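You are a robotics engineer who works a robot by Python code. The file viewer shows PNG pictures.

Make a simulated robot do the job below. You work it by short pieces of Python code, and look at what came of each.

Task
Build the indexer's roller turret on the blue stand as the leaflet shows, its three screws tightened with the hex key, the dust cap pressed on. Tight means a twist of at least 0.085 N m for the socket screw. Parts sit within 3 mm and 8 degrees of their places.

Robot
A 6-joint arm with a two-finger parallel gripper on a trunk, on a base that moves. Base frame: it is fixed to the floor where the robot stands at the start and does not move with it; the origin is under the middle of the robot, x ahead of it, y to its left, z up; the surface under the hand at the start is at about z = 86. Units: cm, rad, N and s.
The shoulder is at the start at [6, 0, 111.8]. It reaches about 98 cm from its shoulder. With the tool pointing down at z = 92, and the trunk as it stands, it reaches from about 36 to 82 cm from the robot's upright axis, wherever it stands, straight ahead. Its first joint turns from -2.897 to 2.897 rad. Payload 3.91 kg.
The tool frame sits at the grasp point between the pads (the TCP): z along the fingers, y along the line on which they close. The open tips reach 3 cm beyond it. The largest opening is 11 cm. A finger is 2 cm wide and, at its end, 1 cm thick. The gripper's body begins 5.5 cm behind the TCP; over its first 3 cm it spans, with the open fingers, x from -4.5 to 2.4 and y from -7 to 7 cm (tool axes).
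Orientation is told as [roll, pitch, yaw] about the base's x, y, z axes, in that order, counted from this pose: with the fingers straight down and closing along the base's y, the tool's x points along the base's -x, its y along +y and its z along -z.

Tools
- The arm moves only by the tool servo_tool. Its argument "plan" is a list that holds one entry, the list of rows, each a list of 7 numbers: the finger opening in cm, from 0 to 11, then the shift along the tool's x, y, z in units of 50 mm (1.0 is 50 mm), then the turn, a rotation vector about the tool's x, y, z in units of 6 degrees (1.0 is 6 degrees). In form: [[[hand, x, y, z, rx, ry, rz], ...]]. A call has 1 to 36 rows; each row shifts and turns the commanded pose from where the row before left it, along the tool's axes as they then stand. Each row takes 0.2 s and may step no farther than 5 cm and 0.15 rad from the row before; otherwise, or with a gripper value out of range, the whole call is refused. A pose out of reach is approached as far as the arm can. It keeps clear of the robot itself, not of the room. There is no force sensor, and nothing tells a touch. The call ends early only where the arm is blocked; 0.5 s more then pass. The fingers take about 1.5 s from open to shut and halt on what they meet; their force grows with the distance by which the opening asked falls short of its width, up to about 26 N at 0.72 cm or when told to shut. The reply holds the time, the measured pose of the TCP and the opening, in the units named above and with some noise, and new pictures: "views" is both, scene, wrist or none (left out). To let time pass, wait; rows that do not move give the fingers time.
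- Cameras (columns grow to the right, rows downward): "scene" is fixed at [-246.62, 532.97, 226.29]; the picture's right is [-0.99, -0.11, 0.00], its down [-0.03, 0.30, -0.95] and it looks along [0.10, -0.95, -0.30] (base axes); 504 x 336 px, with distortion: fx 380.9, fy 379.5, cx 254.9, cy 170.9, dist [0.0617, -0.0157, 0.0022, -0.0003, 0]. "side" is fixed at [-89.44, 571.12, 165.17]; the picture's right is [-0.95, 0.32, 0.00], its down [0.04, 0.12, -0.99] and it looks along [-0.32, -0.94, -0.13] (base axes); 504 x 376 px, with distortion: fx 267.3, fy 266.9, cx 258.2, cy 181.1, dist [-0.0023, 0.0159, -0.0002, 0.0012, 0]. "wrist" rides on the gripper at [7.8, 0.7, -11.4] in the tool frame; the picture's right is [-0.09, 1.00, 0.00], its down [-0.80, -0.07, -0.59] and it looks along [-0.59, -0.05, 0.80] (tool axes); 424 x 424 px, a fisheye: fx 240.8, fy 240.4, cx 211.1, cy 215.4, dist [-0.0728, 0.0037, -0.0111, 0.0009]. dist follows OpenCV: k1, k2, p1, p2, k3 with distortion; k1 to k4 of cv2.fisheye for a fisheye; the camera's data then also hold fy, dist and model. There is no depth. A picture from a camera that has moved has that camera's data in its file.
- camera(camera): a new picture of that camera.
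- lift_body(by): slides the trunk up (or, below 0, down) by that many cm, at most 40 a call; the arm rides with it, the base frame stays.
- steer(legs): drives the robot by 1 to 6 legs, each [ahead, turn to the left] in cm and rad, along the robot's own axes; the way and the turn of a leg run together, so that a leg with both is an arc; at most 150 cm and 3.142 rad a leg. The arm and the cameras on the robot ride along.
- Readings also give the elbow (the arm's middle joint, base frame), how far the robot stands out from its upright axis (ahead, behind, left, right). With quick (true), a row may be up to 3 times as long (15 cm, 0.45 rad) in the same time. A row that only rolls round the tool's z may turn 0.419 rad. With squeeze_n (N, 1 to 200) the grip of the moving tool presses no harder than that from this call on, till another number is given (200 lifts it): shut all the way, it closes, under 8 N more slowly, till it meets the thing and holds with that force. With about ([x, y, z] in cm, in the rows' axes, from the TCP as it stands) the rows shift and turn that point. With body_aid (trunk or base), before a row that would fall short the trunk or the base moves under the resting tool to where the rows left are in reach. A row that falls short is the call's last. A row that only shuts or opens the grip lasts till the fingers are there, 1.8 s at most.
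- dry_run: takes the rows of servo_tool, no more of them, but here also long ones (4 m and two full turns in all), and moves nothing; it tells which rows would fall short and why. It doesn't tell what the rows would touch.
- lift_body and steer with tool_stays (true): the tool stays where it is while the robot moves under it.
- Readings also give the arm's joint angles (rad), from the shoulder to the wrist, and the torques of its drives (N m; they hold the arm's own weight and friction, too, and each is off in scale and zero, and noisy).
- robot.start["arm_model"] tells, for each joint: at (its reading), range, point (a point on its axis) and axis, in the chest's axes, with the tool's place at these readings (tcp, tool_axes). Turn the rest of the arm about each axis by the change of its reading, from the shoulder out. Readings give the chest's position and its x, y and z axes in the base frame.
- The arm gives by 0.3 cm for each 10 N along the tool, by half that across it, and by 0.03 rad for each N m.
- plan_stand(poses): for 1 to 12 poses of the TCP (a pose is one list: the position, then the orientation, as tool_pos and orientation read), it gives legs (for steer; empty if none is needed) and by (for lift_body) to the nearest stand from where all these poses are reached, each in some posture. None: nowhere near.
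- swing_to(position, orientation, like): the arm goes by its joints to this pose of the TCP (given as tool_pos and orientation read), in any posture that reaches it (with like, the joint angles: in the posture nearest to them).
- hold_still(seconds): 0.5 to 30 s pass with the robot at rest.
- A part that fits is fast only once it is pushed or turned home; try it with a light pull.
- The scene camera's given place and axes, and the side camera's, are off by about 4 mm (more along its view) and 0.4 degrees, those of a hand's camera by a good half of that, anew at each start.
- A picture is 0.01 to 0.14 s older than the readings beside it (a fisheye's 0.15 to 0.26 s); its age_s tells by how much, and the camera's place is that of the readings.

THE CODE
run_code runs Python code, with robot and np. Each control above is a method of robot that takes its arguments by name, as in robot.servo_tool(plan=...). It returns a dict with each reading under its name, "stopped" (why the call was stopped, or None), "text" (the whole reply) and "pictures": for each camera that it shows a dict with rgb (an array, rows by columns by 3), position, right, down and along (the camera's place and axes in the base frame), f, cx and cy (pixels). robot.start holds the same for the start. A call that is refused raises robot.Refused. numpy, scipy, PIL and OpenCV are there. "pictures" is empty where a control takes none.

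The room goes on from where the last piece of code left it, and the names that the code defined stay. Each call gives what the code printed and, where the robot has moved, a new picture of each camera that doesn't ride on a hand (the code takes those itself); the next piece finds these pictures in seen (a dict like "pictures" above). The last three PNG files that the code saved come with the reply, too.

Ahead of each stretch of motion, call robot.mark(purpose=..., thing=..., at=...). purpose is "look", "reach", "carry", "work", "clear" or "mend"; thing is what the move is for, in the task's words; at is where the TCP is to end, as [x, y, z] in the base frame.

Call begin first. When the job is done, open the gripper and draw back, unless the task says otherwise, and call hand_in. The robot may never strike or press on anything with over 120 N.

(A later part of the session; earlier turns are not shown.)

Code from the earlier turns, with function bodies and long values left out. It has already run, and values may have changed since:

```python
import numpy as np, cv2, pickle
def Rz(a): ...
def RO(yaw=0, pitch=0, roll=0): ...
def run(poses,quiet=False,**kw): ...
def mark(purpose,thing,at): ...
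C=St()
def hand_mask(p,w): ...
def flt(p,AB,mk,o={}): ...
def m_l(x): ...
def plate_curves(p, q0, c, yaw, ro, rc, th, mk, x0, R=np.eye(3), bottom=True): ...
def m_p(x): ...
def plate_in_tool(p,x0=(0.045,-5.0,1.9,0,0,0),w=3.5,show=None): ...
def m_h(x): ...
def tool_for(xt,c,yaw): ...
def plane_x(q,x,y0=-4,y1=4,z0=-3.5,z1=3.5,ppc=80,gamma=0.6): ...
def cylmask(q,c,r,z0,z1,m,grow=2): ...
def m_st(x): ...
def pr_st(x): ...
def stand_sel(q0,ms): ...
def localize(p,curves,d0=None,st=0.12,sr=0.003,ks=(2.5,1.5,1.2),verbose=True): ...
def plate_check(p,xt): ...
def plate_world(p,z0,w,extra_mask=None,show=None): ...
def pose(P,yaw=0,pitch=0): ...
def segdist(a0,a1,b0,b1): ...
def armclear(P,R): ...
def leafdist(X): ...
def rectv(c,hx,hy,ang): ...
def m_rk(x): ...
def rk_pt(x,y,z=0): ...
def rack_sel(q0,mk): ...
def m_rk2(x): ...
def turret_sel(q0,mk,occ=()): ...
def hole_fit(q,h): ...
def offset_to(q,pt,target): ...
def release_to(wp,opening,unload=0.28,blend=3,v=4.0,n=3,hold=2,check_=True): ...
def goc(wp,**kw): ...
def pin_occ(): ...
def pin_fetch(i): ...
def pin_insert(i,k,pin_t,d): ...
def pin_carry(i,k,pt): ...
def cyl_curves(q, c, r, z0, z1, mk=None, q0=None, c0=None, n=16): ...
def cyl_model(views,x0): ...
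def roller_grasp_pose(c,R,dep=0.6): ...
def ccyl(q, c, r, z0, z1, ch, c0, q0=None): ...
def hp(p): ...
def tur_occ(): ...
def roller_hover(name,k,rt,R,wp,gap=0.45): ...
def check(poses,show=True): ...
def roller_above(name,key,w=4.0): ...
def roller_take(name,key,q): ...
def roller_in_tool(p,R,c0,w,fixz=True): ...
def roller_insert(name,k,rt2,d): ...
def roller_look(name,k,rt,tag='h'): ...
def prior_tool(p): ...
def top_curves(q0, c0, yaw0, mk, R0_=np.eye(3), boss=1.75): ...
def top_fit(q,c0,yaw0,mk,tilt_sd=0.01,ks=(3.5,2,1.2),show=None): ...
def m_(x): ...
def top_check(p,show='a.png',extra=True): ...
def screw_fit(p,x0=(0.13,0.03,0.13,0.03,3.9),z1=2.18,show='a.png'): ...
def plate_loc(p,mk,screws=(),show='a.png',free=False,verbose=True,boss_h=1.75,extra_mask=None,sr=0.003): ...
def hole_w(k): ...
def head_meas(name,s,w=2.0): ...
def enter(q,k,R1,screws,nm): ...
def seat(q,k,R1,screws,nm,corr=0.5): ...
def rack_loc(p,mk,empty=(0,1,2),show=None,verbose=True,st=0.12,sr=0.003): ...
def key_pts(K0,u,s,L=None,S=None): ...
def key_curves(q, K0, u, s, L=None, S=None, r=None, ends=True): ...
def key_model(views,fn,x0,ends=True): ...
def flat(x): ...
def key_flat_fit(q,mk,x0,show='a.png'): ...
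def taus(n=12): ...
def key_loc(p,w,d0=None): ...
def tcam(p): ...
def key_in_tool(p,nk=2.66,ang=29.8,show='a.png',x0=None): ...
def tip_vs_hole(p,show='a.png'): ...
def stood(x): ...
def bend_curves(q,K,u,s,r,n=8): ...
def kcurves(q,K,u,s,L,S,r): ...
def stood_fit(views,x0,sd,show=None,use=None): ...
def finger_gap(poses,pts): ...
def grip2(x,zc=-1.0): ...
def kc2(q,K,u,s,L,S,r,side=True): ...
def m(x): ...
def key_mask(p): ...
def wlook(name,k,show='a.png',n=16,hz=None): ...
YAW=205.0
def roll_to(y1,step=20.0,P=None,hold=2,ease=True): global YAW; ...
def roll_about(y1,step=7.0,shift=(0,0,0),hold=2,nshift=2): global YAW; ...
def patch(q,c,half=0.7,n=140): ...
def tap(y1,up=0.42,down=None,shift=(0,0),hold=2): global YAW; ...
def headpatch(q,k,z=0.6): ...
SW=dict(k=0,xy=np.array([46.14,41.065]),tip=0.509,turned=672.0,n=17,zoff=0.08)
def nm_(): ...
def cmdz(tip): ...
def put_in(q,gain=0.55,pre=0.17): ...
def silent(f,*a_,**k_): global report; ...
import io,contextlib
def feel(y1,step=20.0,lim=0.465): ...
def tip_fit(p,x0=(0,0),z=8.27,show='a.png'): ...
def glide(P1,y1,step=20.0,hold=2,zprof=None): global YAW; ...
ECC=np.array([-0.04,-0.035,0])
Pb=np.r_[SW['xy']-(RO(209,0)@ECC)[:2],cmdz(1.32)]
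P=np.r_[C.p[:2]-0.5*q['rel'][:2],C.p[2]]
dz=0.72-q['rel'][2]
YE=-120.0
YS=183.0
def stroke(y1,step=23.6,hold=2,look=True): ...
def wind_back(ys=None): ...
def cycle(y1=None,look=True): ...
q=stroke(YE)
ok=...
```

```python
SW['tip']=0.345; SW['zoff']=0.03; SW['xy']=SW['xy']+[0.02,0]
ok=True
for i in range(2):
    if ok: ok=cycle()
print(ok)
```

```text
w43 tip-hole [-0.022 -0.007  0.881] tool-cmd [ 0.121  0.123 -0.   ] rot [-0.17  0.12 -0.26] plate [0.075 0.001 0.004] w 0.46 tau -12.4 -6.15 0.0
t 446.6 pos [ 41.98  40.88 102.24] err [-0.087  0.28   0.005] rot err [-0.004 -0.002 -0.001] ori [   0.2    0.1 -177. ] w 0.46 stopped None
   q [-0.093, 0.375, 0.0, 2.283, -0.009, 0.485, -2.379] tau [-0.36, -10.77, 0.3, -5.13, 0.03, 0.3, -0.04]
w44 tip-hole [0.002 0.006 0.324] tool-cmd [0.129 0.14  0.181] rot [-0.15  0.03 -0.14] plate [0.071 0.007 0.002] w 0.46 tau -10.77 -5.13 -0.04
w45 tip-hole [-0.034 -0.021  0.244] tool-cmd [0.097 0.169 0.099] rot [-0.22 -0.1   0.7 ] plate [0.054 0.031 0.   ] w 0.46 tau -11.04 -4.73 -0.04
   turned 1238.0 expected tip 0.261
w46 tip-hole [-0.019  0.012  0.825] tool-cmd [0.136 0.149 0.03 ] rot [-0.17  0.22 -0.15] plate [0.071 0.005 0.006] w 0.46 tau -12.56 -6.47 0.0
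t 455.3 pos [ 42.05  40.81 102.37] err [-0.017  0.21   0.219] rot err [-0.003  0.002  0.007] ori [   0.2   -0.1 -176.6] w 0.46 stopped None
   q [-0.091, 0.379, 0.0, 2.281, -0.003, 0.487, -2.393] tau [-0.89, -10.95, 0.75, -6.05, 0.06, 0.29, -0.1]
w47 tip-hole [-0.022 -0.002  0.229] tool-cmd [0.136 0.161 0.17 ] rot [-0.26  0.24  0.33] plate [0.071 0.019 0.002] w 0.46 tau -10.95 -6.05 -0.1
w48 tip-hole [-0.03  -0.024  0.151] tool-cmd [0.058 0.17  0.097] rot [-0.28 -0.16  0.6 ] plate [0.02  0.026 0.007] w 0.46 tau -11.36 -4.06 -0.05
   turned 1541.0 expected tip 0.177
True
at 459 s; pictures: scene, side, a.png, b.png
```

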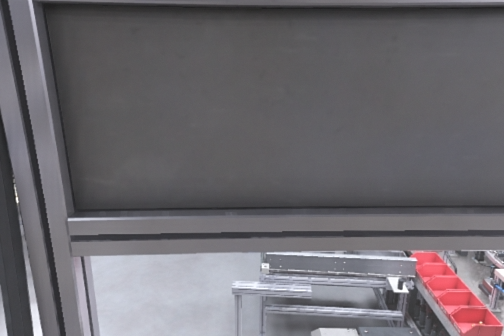

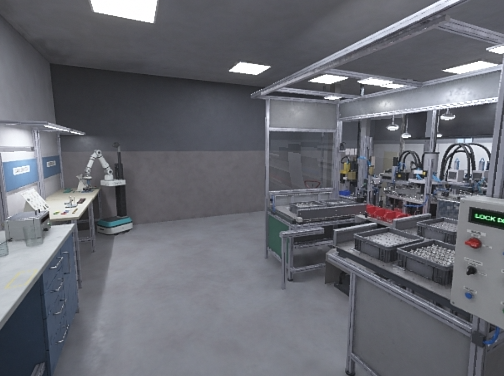

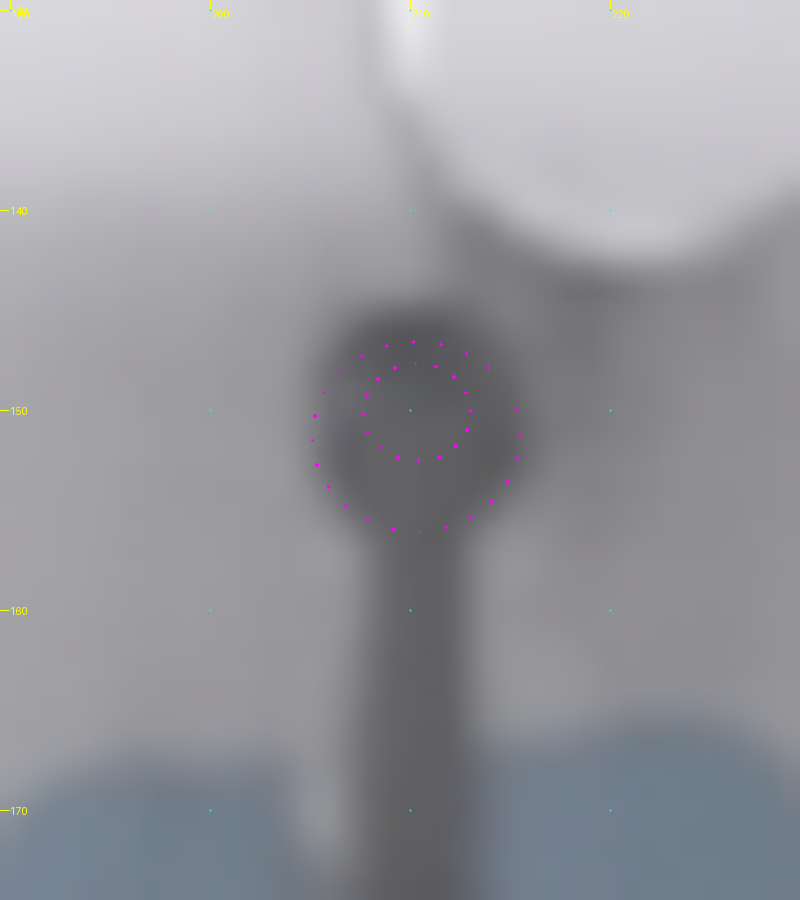

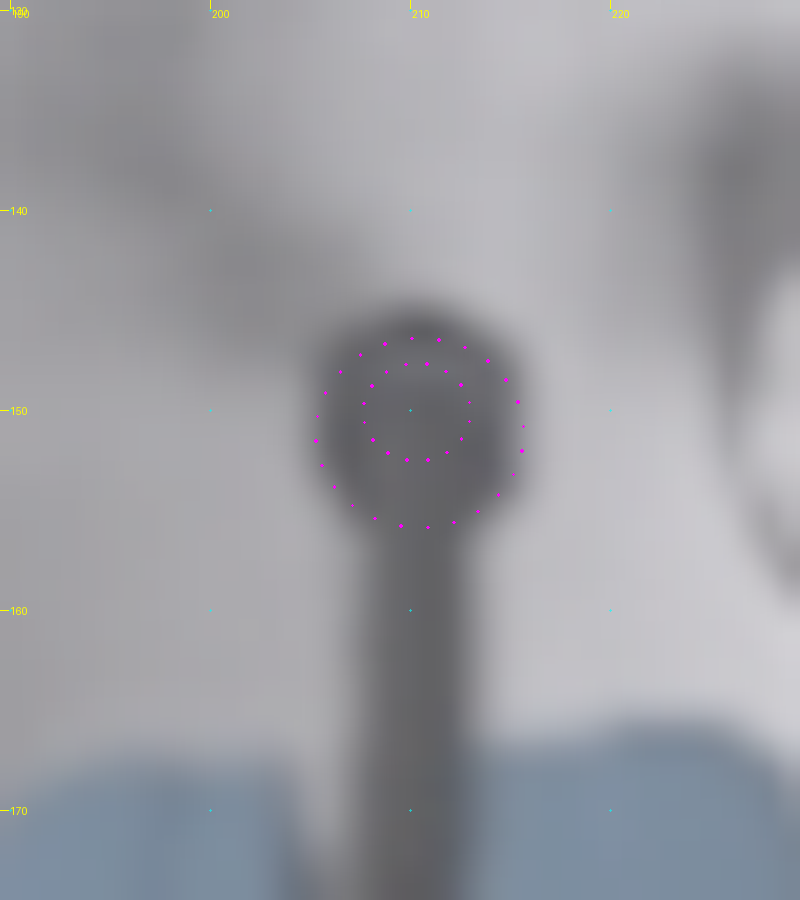

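```python
def feel2(y1,step=20.0,fine=8.0):
    w0=C.r['gripper_width']; out=[]; hit=False; st=step
    while YAW>y1+1e-6:
        y0=YAW; y=max(y1,YAW-st)
        with contextlib.redirect_stdout(io.StringIO()): run(roll_to(y,st+0.1,hold=0,ease=False),quiet=True)
        SW['turned']+=y0-y; SW['tip']-=0.1*(y0-y)/360
        w=C.r['gripper_width']; t=C.r['joint torques'][6]; out.append((round(y),w,t))
        if w>w0+0.015 or w<0.41: hit=True; break
        st=fine if (t>0.075 or w>w0+0.005) else step
    print(out); return hit
def twist(n=4):
    T=[robot.hold_still(seconds=0.5) for i in range(n)]
    return np.mean([t['joint torques'][6] for t in T]).round(3),[t['gripper_width'] for t in T]
SW['tip']=0.165
ok=cycle(103,look=False); print(ok)
if ok:
    hit=feel2(YE); print(hit,SW['turned'],YAW)
    if hit: print(twist(3))
    else: robot.hold_still(seconds=0.5)
    q=wlook(nm_(),1,show='b.png',hz=SW['tip']+0.33)
```

```text
w49 tip-hole [-0.099 -0.003  0.76 ] tool-cmd [0.036 0.101 0.058] rot [0.06 0.06 0.19] plate [0.073 0.006 0.003] w 0.46 tau -12.1 -6.73 0.01
t 464.2 pos [ 41.84  40.74 102.16] err [-0.282  0.138  0.105] rot err [-0.001 -0.002  0.001] ori [   0.1    0.1 -176.9] w 0.46 stopped None
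   q [-0.091, 0.379, 0.0, 2.285, -0.003, 0.48, -2.388] tau [-0.73, -11.43, 0.19, -5.18, -0.02, 0.09, -0.06]
w50 tip-hole [-0.015  0.013  0.141] tool-cmd [0.079 0.144 0.179] rot [-0.05  0.11  0.04] plate [0.081 0.018 0.003] w 0.46 tau -11.43 -5.18 -0.06
True
[(83, 0.46, 0.04), (63, 0.46, -0.05), (43, 0.46, -0.07), (23, 0.46, 0.0), (3, 0.46, 0.03), (-17, 0.46, -0.05), (-37, 0.46, -0.13), (-57, 0.46, -0.11), (-77, 0.46, -0.14), (-97, 0.46, 0.01), (-117, 0.47, 0.2), (-120, 0.47, 0.07)]
False 1844.0 -120.0
w51 tip-hole [-0.07  -0.019  0.084] tool-cmd [0.048 0.16  0.119] rot [-0.18  0.01  0.53] plate [0.026 0.026 0.001] w 0.47 tau -11.79 -6.55 0.07
at 474 s; pictures: scene, side, a.png, b.png
```

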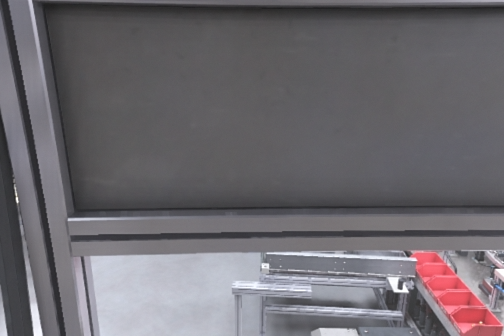

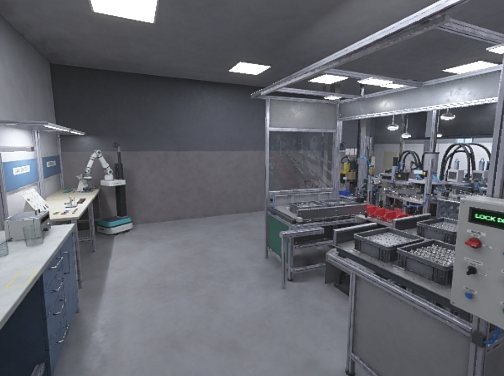

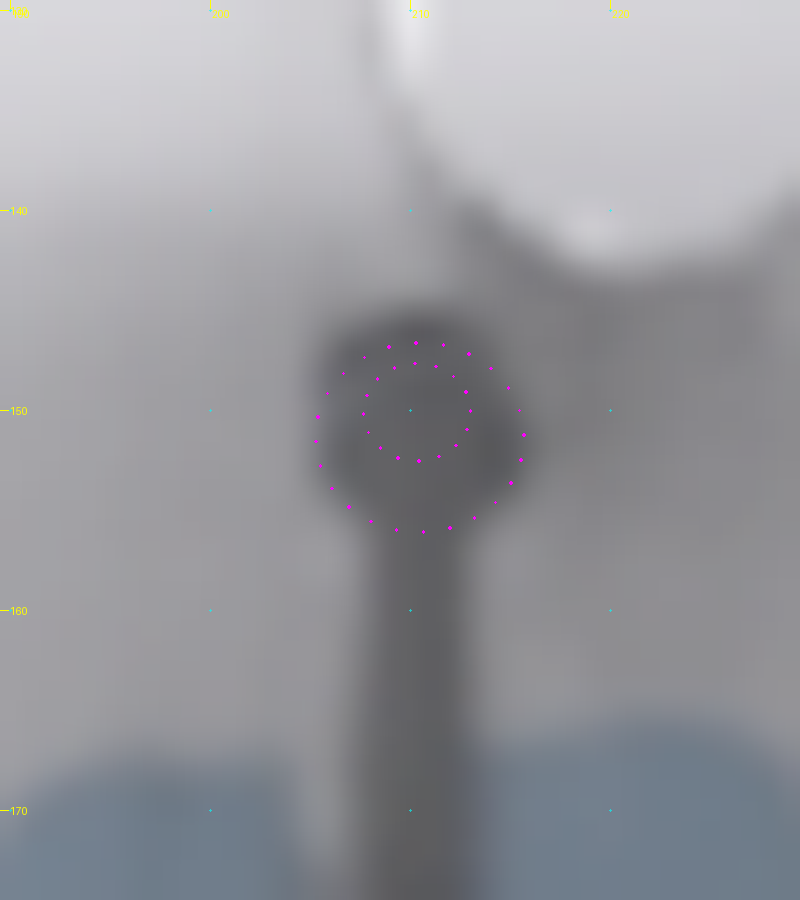

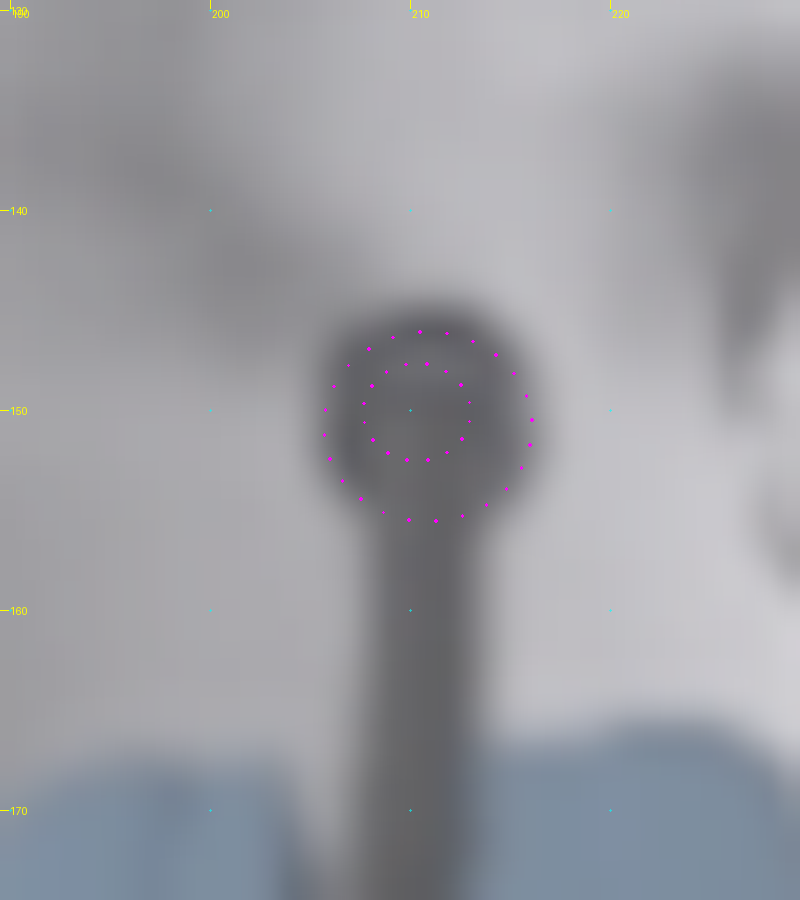

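```python
print(C.r['joint angles'],C.r["joints allow a turn about the tool's z of"])
lim=np.degrees(C.r["joints allow a turn about the tool's z of"][0]); d=min(4.0,lim-0.8); print(lim,d)
r=run(roll_to(YAW-d,8,hold=0,ease=False)); SW['turned']+=d
print(twist(6))
```

```text
[-0.091, 0.38, 0.0, 2.283, -0.002, 0.482, 2.889] [0.0, -5.934]
0.0 -0.8
t 474.4 pos [ 41.94  40.87 102.  ] err [-0.085  0.237 -0.055] rot err [-0.003  0.002  0.008] ori [   0.    -0.2 -118.7] w 0.47 stopped None
   q [-0.091, 0.382, 0.0, 2.283, -0.002, 0.482, 2.876] tau [-0.93, -10.99, 0.14, -5.13, 0.18, 0.07, 0.01]
(np.float64(0.047), [0.47, 0.47, 0.47, 0.47, 0.47, 0.47])
at 477 s; pictures: scene, side
```

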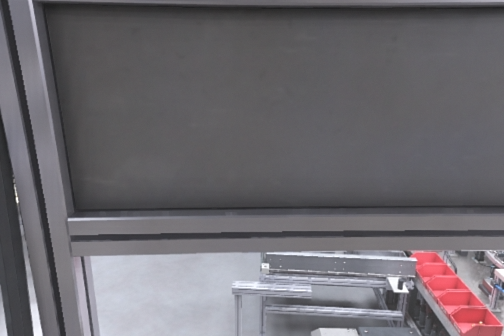

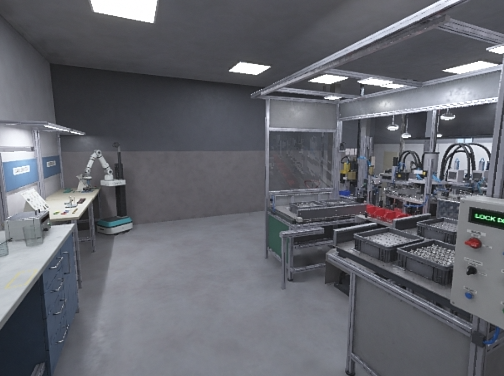

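```python
SW['tip']=0.085
r=run(roll_to(-115,8,hold=0,ease=False))
q=wind_back(-54); q,ok=put_in(q,pre=0.14); print(ok)
if ok:
    run([(np.r_[SW['xy'],C.p[2]],C.R,0)])
    hit=feel2(-100,step=8,fine=5); print(hit,SW['turned'],YAW); print(twist(4))
    q=wlook(nm_(),1,show='b.png',hz=0.47)
```

```text
t 478.0 pos [ 41.95  40.87 102.  ] err [-0.075  0.237 -0.055] rot err [-0.003  0.003  0.004] ori [  -0.1   -0.2 -114.8] w 0.47 stopped None
   q [-0.093, 0.382, 0.0, 2.281, -0.003, 0.482, 2.812] tau [-1.28, -11.18, 0.31, -5.76, -0.01, 0.09, -0.01]
w52 tip-hole [0.013 0.049 0.65 ] tool-cmd [0.035 0.178 0.025] rot [-0.05  0.02  0.24] plate [-0.012  0.015 -0.   ] w 0.47 tau -12.46 -6.34 -0.03
t 481.2 pos [ 41.94  40.69 102.12] err [-0.083  0.031  0.115] rot err [-0.003 -0.001  0.003] ori [ -0.1  -0.2 -53.8] w 0.46 stopped None
   q [-0.093, 0.38, 0.0, 2.283, -0.007, 0.48, 1.752] tau [-1.42, -12.63, 0.73, -5.43, 0.03, 0.2, -0.02]
w53 tip-hole [ 0.022 -0.061  0.087] tool-cmd [0.047 0.113 0.17 ] rot [-0.16 -0.09  0.16] plate [-0.     0.019 -0.002] w 0.46 tau -12.63 -5.43 -0.02
True
t 481.5 pos [ 41.94  40.69 102.12] err [-0.085  0.057  0.115] rot err [-0.003 -0.001  0.003] ori [ -0.1  -0.2 -53.8] w 0.46 stopped None
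   q [-0.093, 0.38, 0.0, 2.283, -0.007, 0.48, 1.752] tau [-1.22, -12.0, 0.56, -6.38, 0.08, 0.15, -0.02]
[(-62, 0.5, 0.11)]
True 1851.2 -62
(np.float64(0.138), [0.5, 0.5, 0.5, 0.5])
w54 tip-hole [-0.014 -0.095  0.094] tool-cmd [0.03  0.117 0.17 ] rot [-0.27 -0.04  0.41] plate [ 0.005  0.015 -0.009] w 0.5 tau -11.0 -5.96 0.11
at 484 s; pictures: scene, side, a.png, b.png
```

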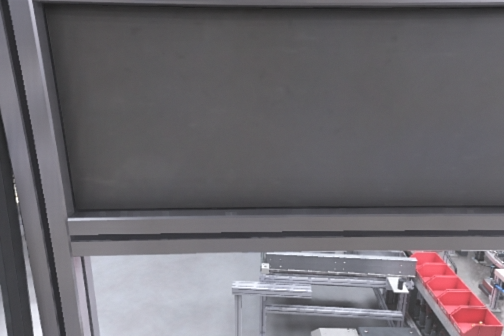

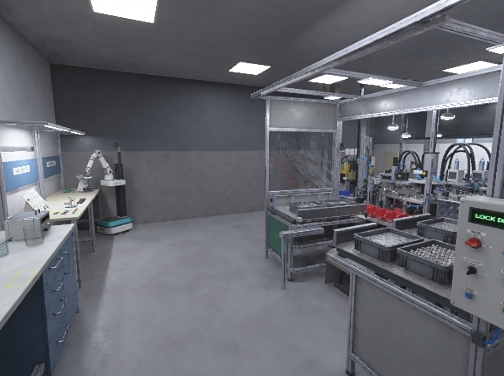

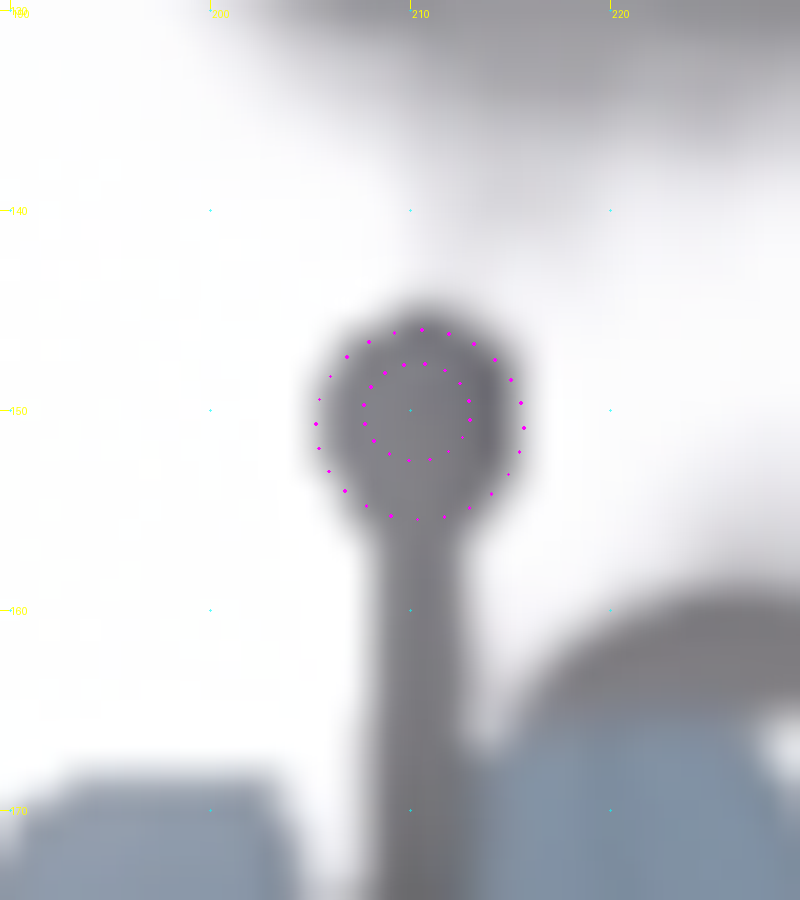

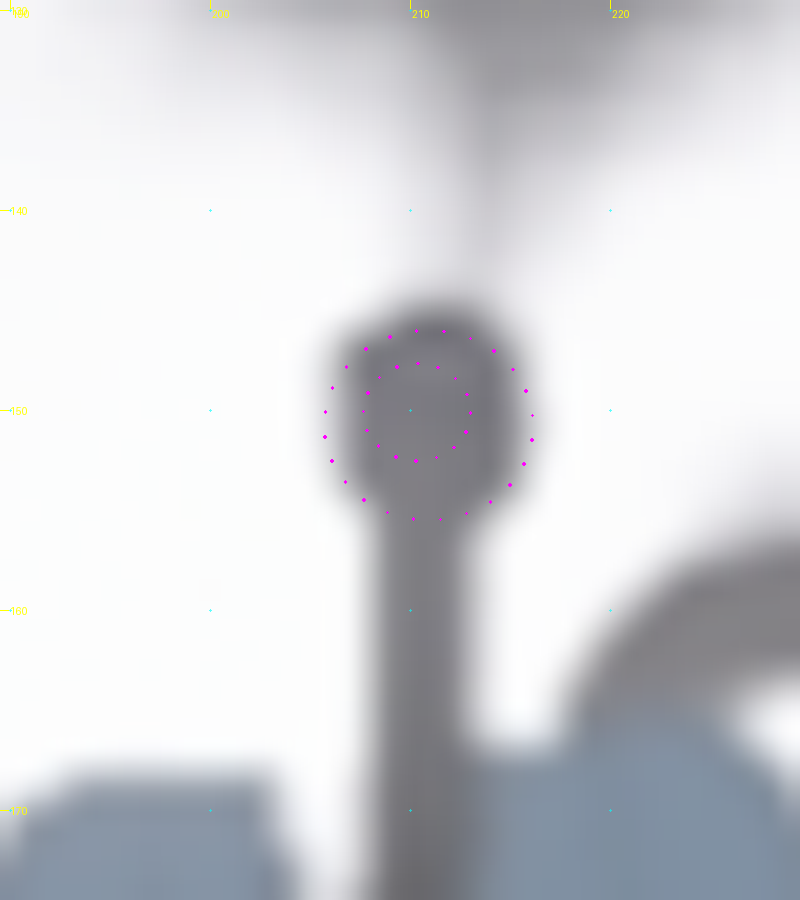

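```python
r=run(roll_to(YAW-4,8,hold=0,ease=False)); SW['turned']+=4
print(twist(4))
```

```text
t 484.6 pos [ 41.93  40.67 102.12] err [-0.095  0.037  0.115] rot err [-0.005  0.003  0.019] ori [ -0.3  -0.2 -64.9] w 0.51 stopped None
   q [-0.091, 0.382, 0.0, 2.281, -0.003, 0.485, 1.941] tau [-0.58, -11.86, 0.55, -5.2, 0.22, -0.07, 0.32]
(np.float64(0.18), [0.51, 0.51, 0.51, 0.51])
at 487 s; pictures: scene, side
```

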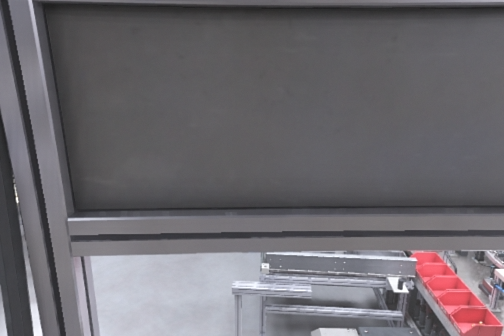

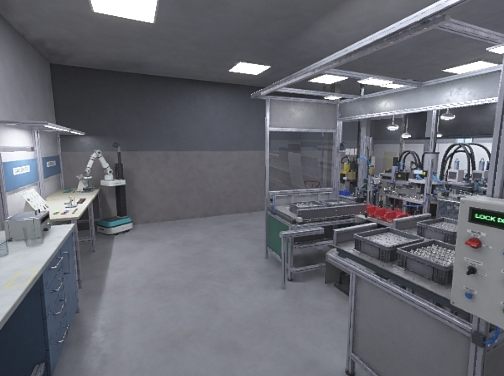

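```python
mark('clear','socket screw 2',C.p+[0,0,2.4])
P=C.p.copy(); y=YAW+7; R_=RO(y,0); YAW=y
r=run([(P+[0,0,0.12],R_,0),(P+[0,0,0.15],R_,0),(P+[0,0,0.6],R_,0),(P+[0,0,1.4],R_,0),(P+[0,0,2.1],R_,0)])
SW.update(k=2,xy=hole_w(2)[:2]+np.array([46.14,41.065])-hole_w(0)[:2]+[0.01,0],tip=0.6,turned=0.0,zoff=0.05)
Pb=np.r_[SW['xy']-(RO(208,0)@ECC)[:2],cmdz(1.32)]
ps=[(Pb+[0,0,1],RO(y_,0),0) for y_ in np.linspace(YAW,208,30)]; check(ps); check([(Pb,RO(y_,0),0) for y_ in np.linspace(YAW,-129,10)])
```

```text
t 488.1 pos [ 41.91  40.8  104.07] err [-0.115  0.167 -0.035] rot err [-0.004  0.002 -0.   ] ori [ -0.2  -0.1 -59. ] w 0.47 stopped None
   q [-0.093, 0.335, 0.0, 2.274, -0.002, 0.536, 1.833] tau [-0.51, -12.34, 0.51, -7.13, 0.01, 0.27, 0.0]
{'fore': 19.08, 'wrist': 13.72, 'body': 9.22, 'cam': 9.56, 'fing': 12.73, 'wall': 37.77, 'limit': 0.06, 'reach': -0.0, 'table': 15.3, 'dq': 0.16, 'q5min': 0.53} [ 0.02  0.32  0.    2.29  0.    0.53 -2.94]
{'fore': 18.58, 'wrist': 13.33, 'body': 8.82, 'cam': 16.38, 'fing': 12.43, 'wall': 39.78, 'limit': 0.06, 'reach': -0.0, 'table': 14.3, 'dq': 0.14, 'q5min': 0.5} [0.02 0.34 0.   2.3  0.   0.5  2.94]
at 488 s; pictures: scene, side
```

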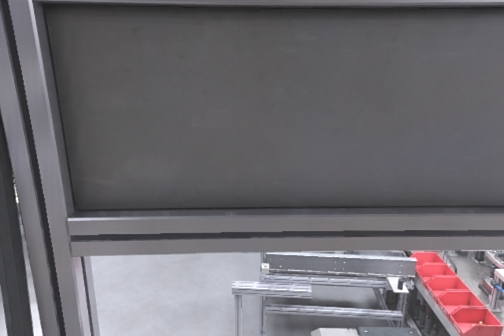

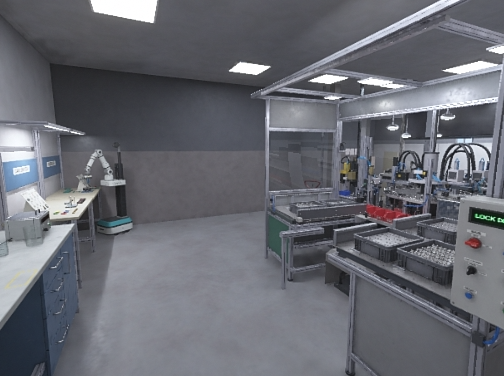

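```python
mark('reach','socket screw 3',np.r_[hole_w(2)[:2],103.0])
r=glide(Pb,208,step=22,hold=3,zprof=lambda t:max(-0.25*np.sin(np.pi*min(t/0.75,1)),0)+max(0,(t-0.75)/0.25)-0.3*np.sin(np.pi*min(t/0.75,1)))
q=wlook(nm_(),2,n=20)
```

```text
t 491.6 pos [ 44.41  37.45 103.34] err [-0.112  0.19  -0.02 ] rot err [-0.002 -0.    -0.   ] ori [   0.1   -0.1 -152. ] w 0.46 stopped None
   q [0.016, 0.346, 0.0, 2.293, -0.003, 0.506, -2.93] tau [-1.11, -11.68, 0.07, -6.65, -0.02, 0.2, -0.12]
w55 tip-hole [-0.02   0.051  1.251] tool-cmd [ 0.094  0.2   -0.016] rot [-0.16  0.01  0.11] plate [0.064 0.006 0.003] w 0.46 tau -11.68 -6.65 -0.12
at 492 s; pictures: scene, side, a.png
```

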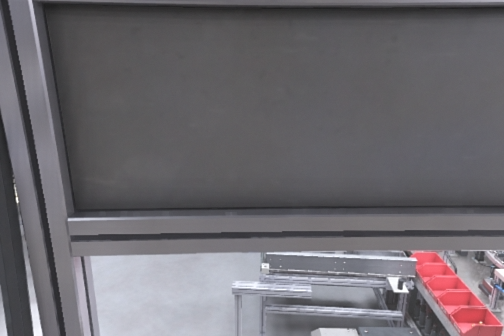

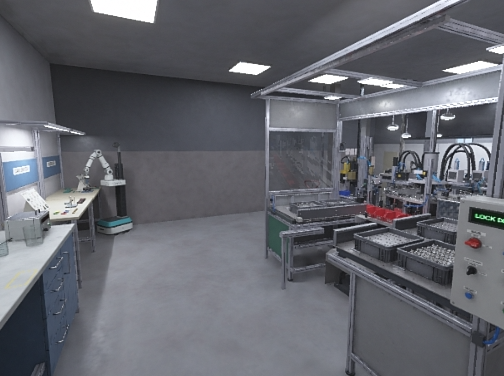

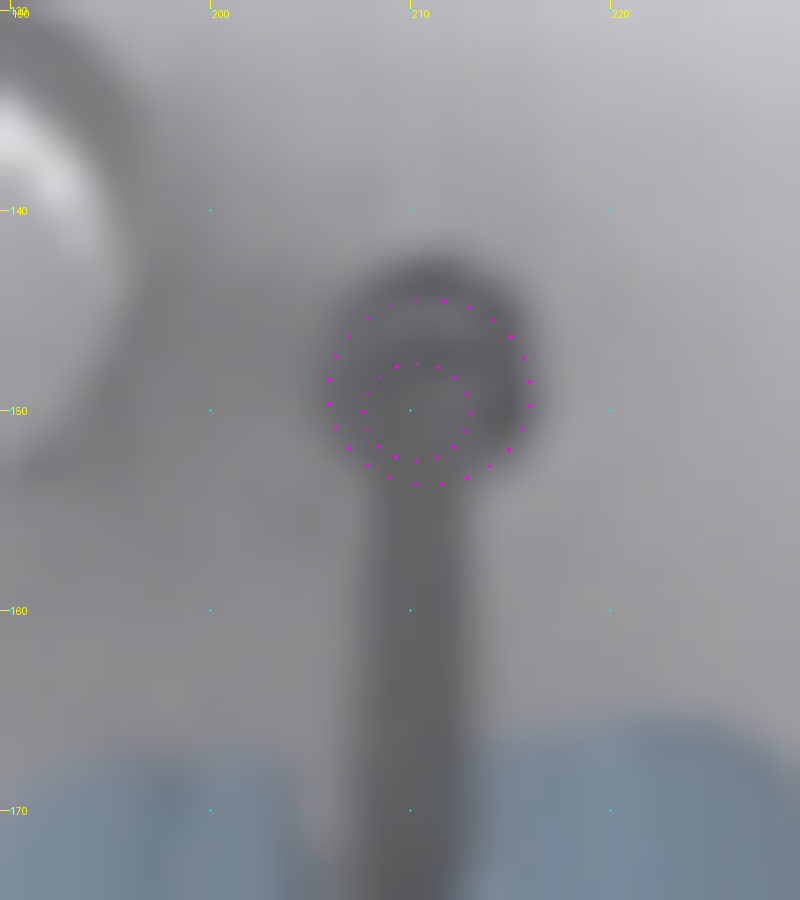

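```python
mark('work','socket screw 3',np.r_[hole_w(2)[:2],102.2])
P=np.r_[C.p[:2]-0.55*q['rel'][:2],C.p[2]]; dz=0.68-q['rel'][2]
run([(P+[0,0,dz*f],C.R,0) for f in (0.2,0.5,0.8,1,1,1)])
q=wlook(nm_(),2,n=12)
YE=-128.0; YS=175.0; SW['zoff']=0.03; SW['tip']=0.6; SW['xy']=SW['xy']+[0,-0.01]
ok=q['rel'][2]<0.8
if ok:
    q=stroke(YE); ok=abs(q['rel'][2]-SW['tip'])<0.1
    for i in range(2):
        if ok: ok=cycle()
print(ok)
```

```text
t 492.9 pos [ 44.43  37.47 102.84] err [-0.103  0.238  0.051] rot err [-0.003 -0.003 -0.002] ori [   0.2    0.1 -152.1] w 0.46 stopped None
   q [0.014, 0.354, 0.0, 2.297, -0.007, 0.49, -2.927] tau [-0.91, -11.38, 0.31, -5.34, 0.12, 0.2, -0.05]
w56 tip-hole [-0.04  -0.004  0.812] tool-cmd [0.055 0.174 0.116] rot [-0.18 -0.07 -0.07] plate [0.067 0.004 0.003] w 0.46 tau -11.38 -5.34 -0.05
False
at 493 s; pictures: scene, side, a.png
```

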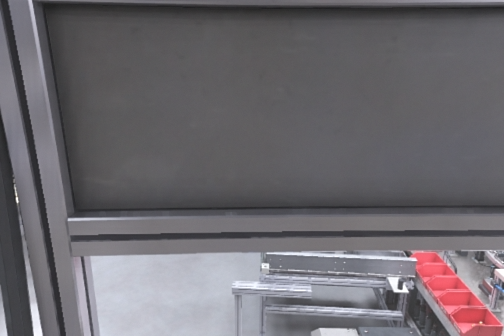

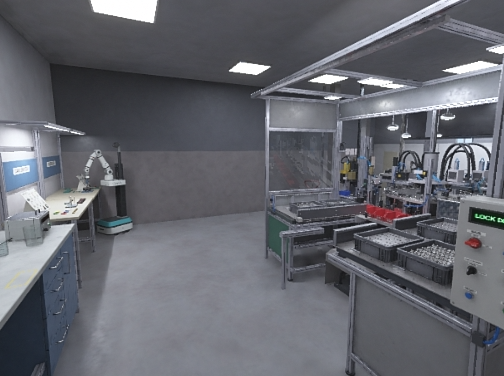

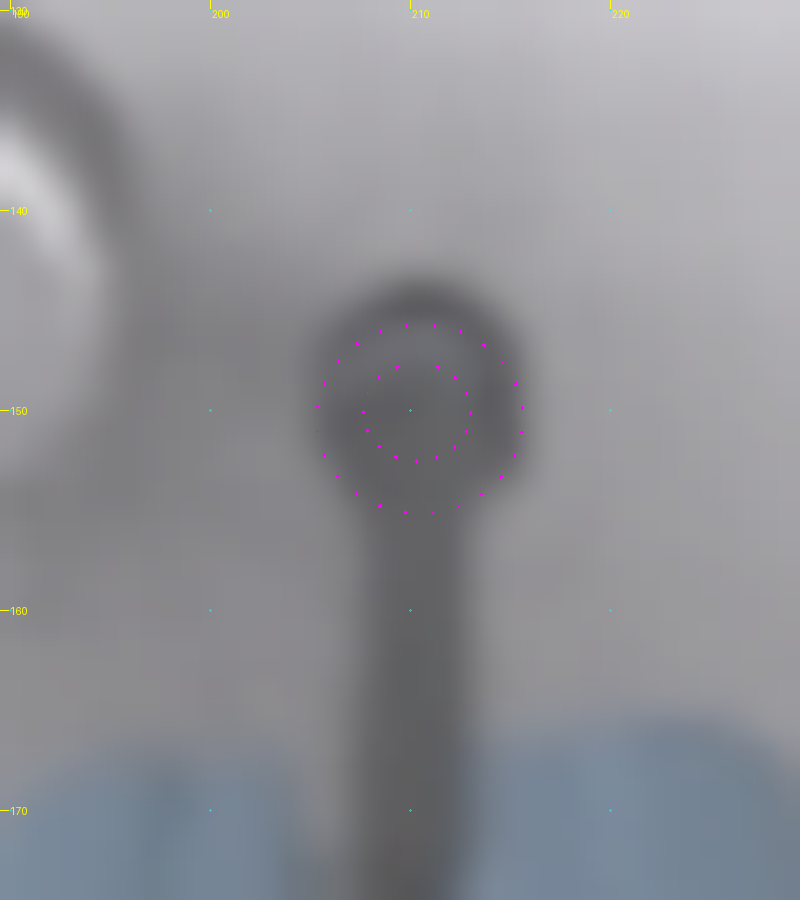

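```python
P=C.p+[0.03,0,0]
run([(P+[0,0,z],C.R,0) for z in (-0.08,-0.18,-0.2,-0.2)])
q=wlook(nm_(),2,n=12)
```

```text
t 493.8 pos [ 44.39  37.47 102.67] err [-0.173  0.238  0.081] rot err [-0.002 -0.    -0.   ] ori [   0.1   -0.1 -152. ] w 0.46 stopped None
   q [0.016, 0.36, 0.0, 2.297, -0.005, 0.487, -2.93] tau [-1.23, -11.22, 0.82, -6.15, 0.03, 0.04, 0.03]
w57 tip-hole [-0.035 -0.003  0.681] tool-cmd [0.049 0.17  0.182] rot [-0.15  0.04 -0.03] plate [0.07  0.004 0.001] w 0.46 tau -11.22 -6.15 0.03
at 494 s; pictures: scene, side, a.png
```

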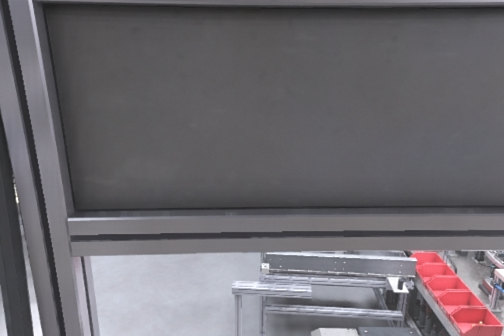

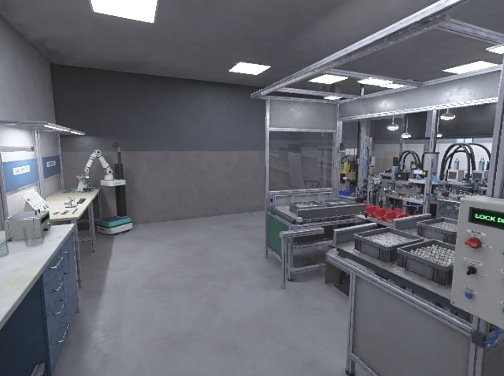

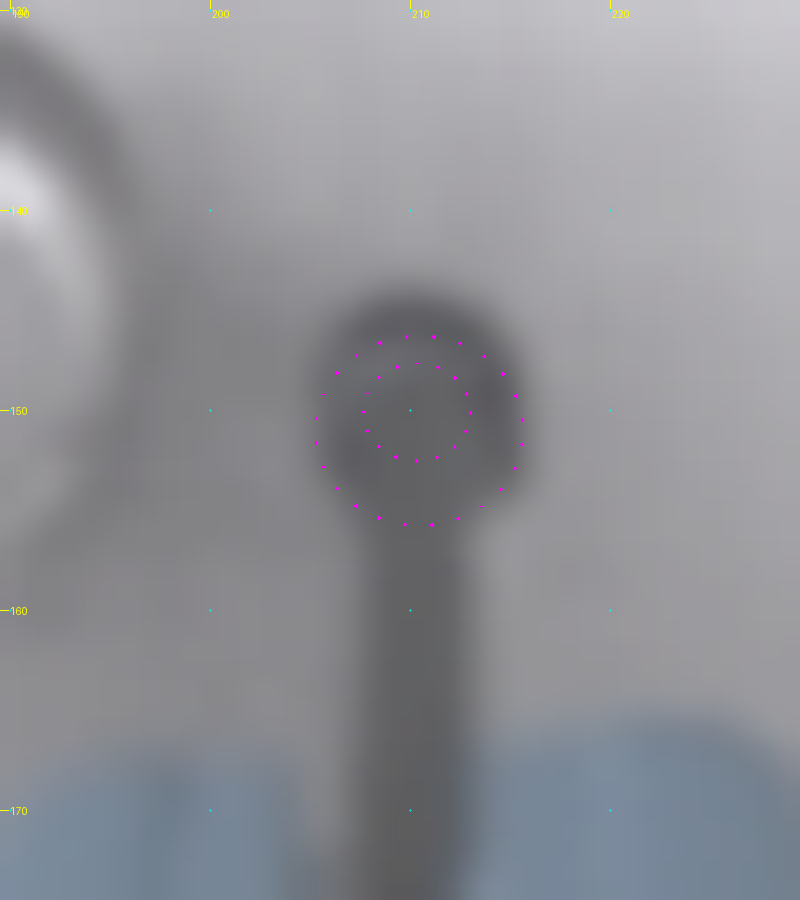

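```python
SW['xy']=SW['xy']+[0.02,0]
q=stroke(YE); ok=abs(q['rel'][2]-SW['tip'])<0.1
for i in range(2):
    if ok: ok=cycle()
print(ok)
```

```text
w58 tip-hole [-0.036 -0.02   0.486] tool-cmd [0.137 0.15  0.087] rot [-0.07  0.2   0.58] plate [0.067 0.018 0.001] w 0.46 tau -12.03 -6.63 -0.1
   turned 336.0 expected tip 0.507
w59 tip-hole [-0.026 -0.034  1.079] tool-cmd [0.119 0.116 0.035] rot [-0.18  0.24  0.05] plate [ 0.08  -0.001  0.003] w 0.46 tau -12.05 -6.77 -0.05
t 503.1 pos [ 44.39  37.44 102.45] err [-0.152  0.198  0.053] rot err [-0.004  0.002 -0.   ] ori [  0.2  -0.1 175. ] w 0.46 stopped None
   q [0.017, 0.365, 0.0, 2.295, -0.002, 0.487, -2.358] tau [-0.73, -12.17, 0.3, -5.76, 0.02, 0.18, 0.01]
w60 tip-hole [-0.007  0.013  0.483] tool-cmd [0.157 0.144 0.177] rot [-0.22  0.42  0.06] plate [ 0.086 -0.006  0.001] w 0.46 tau -12.17 -5.76 0.01
w61 tip-hole [-0.05  -0.024  0.394] tool-cmd [0.083 0.166 0.092] rot [-0.15 -0.07  0.32] plate [0.067 0.027 0.005] w 0.46 tau -12.21 -5.96 -0.09
   turned 639.0 expected tip 0.422
w62 tip-hole [-0.022 -0.031  1.048] tool-cmd [0.113 0.13  0.088] rot [-0.28  0.13  0.2 ] plate [ 0.086 -0.005  0.003] w 0.46 tau -11.68 -6.97 -0.01
t 512.1 pos [ 44.43  37.47 102.28] err [-0.11   0.23  -0.032] rot err [-0.006 -0.003  0.002] ori [  0.3   0.2 175.1] w 0.46 stopped None
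   q [0.014, 0.367, 0.0, 2.295, -0.009, 0.482, -2.349] tau [-1.42, -10.84, 0.42, -5.31, 0.07, 0.18, -0.09]
w63 tip-hole [-0.013  0.008  0.398] tool-cmd [0.108 0.148 0.178] rot [-0.26  0.16  0.04] plate [ 0.08  -0.006  0.002] w 0.46 tau -10.84 -5.31 -0.09
w64 tip-hole [-0.041 -0.02   0.323] tool-cmd [0.136 0.19  0.101] rot [-0.37  0.23  0.87] plate [0.067 0.014 0.001] w 0.46 tau -12.03 -6.71 -0.03
   turned 942.0 expected tip 0.338
True
at 516 s; pictures: scene, side, a.png, b.png
```

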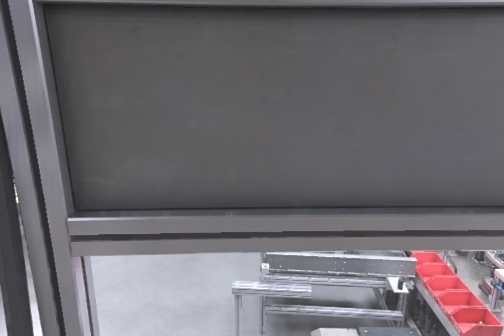

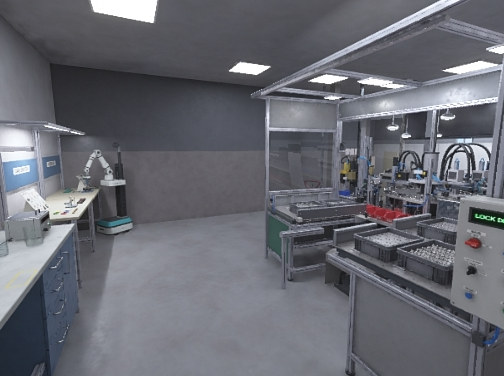

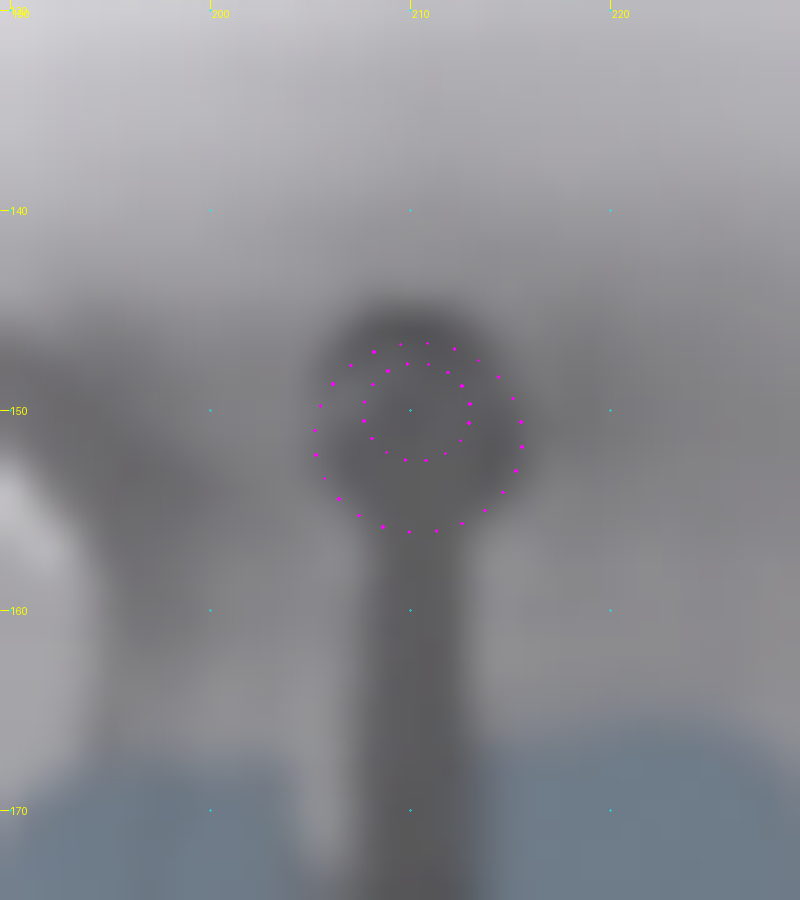

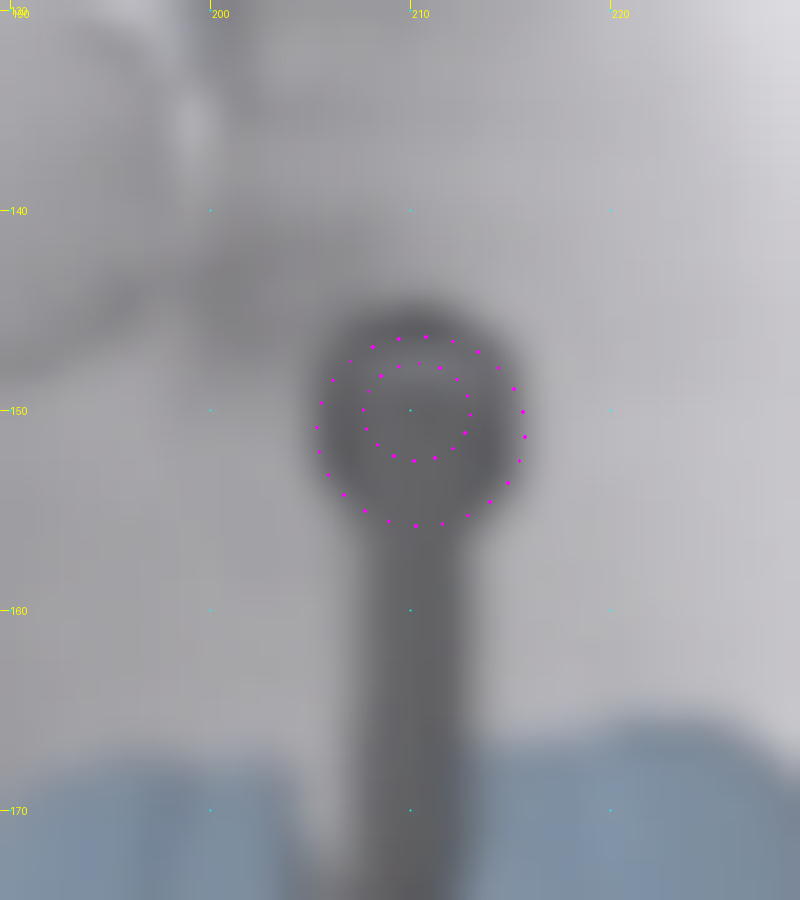

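```python
ok=True
for i in range(2):
    if ok: ok=cycle()
if ok: ok=cycle(-35,look=False); print(ok,C.r['joint torques'][6])
if ok:
    hit=feel2(-130,step=16,fine=6); print(hit,SW['turned'],YAW); print(twist(4))
    q=wlook(nm_(),2,show='b.png',hz=0.47)
```

```text
w65 tip-hole [-0.025 -0.007  0.951] tool-cmd [0.101 0.159 0.077] rot [-0.31  0.08 -0.23] plate [ 0.083 -0.004  0.004] w 0.46 tau -12.16 -6.36 -0.09
t 520.8 pos [ 44.32  37.6  102.34] err [-0.207  0.377  0.112] rot err [-0.006 -0.001  0.002] ori [  0.3   0.1 175.1] w 0.46 stopped None
   q [0.014, 0.368, 0.0, 2.297, -0.012, 0.478, -2.346] tau [-1.06, -11.26, 0.34, -5.86, 0.06, 0.19, -0.02]
w66 tip-hole [-0.012  0.011  0.308] tool-cmd [0.112 0.172 0.172] rot [-0.3   0.07  0.05] plate [ 0.082 -0.008  0.002] w 0.46 tau -11.26 -5.86 -0.02
w67 tip-hole [-0.04  -0.017  0.233] tool-cmd [0.114 0.177 0.099] rot [-0.24  0.02  0.43] plate [0.074 0.017 0.005] w 0.46 tau -11.66 -6.58 -0.15
   turned 1245.0 expected tip 0.254
w68 tip-hole [0.002 0.046 0.887] tool-cmd [0.109 0.188 0.096] rot [-0.16 -0.03 -0.39] plate [ 0.081 -0.006  0.004] w 0.46 tau -13.03 -6.69 0.01
t 529.5 pos [ 44.37  37.47 102.26] err [-0.157  0.272  0.116] rot err [-0.005 -0.006  0.007] ori [  0.3   0.3 175.4] w 0.46 stopped None
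   q [0.014, 0.368, 0.0, 2.3, -0.012, 0.473, -2.353] tau [-0.78, -11.99, 0.44, -5.65, 0.13, 0.25, -0.01]
w69 tip-hole [-0.009 -0.008  0.234] tool-cmd [0.1   0.165 0.176] rot [-0.19 -0.03  0.4 ] plate [ 0.079 -0.005 -0.004] w 0.46 tau -11.99 -5.65 -0.01
w70 tip-hole [-0.042 -0.018  0.158] tool-cmd [0.111 0.17  0.101] rot [-0.23  0.15  0.57] plate [ 0.054  0.012 -0.003] w 0.46 tau -12.12 -5.87 -0.07
   turned 1548.0 expected tip 0.17
w71 tip-hole [-0.105  0.041  0.782] tool-cmd [0.02  0.202 0.072] rot [-0.28  0.15 -0.58] plate [ 0.073 -0.004  0.   ] w 0.46 tau -12.31 -6.2 -0.03
t 538.2 pos [ 44.39  37.47 102.12] err [-0.195  0.269  0.06 ] rot err [-0.002  0.003  0.008] ori [  0.1  -0.2 175.4] w 0.46 stopped None
   q [0.016, 0.372, 0.0, 2.295, -0.005, 0.476, -2.36] tau [-1.0, -11.03, -0.24, -5.5, 0.0, 0.14, -0.07]
w72 tip-hole [-0.01  -0.006  0.137] tool-cmd [0.069 0.161 0.172] rot [-0.2   0.17  0.41] plate [ 0.081 -0.009  0.005] w 0.46 tau -11.03 -5.5 -0.07
True -0.03
[(-51, 0.46, -0.06), (-67, 0.46, -0.12), (-83, 0.46, 0.06), (-99, 0.46, 0.01), (-115, 0.47, 0.17), (-121, 0.48, 0.17), (-127, 0.49, 0.25)]
True 1850.0 -127
(np.float64(0.195), [0.49, 0.49, 0.49, 0.48])
w73 tip-hole [-0.089 -0.     0.078] tool-cmd [0.079 0.185 0.106] rot [-0.15  0.17  0.47] plate [ 0.067  0.021 -0.001] w 0.49 tau -11.18 -5.85 0.25
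at 547 s; pictures: scene, side, a.png, b.png
```

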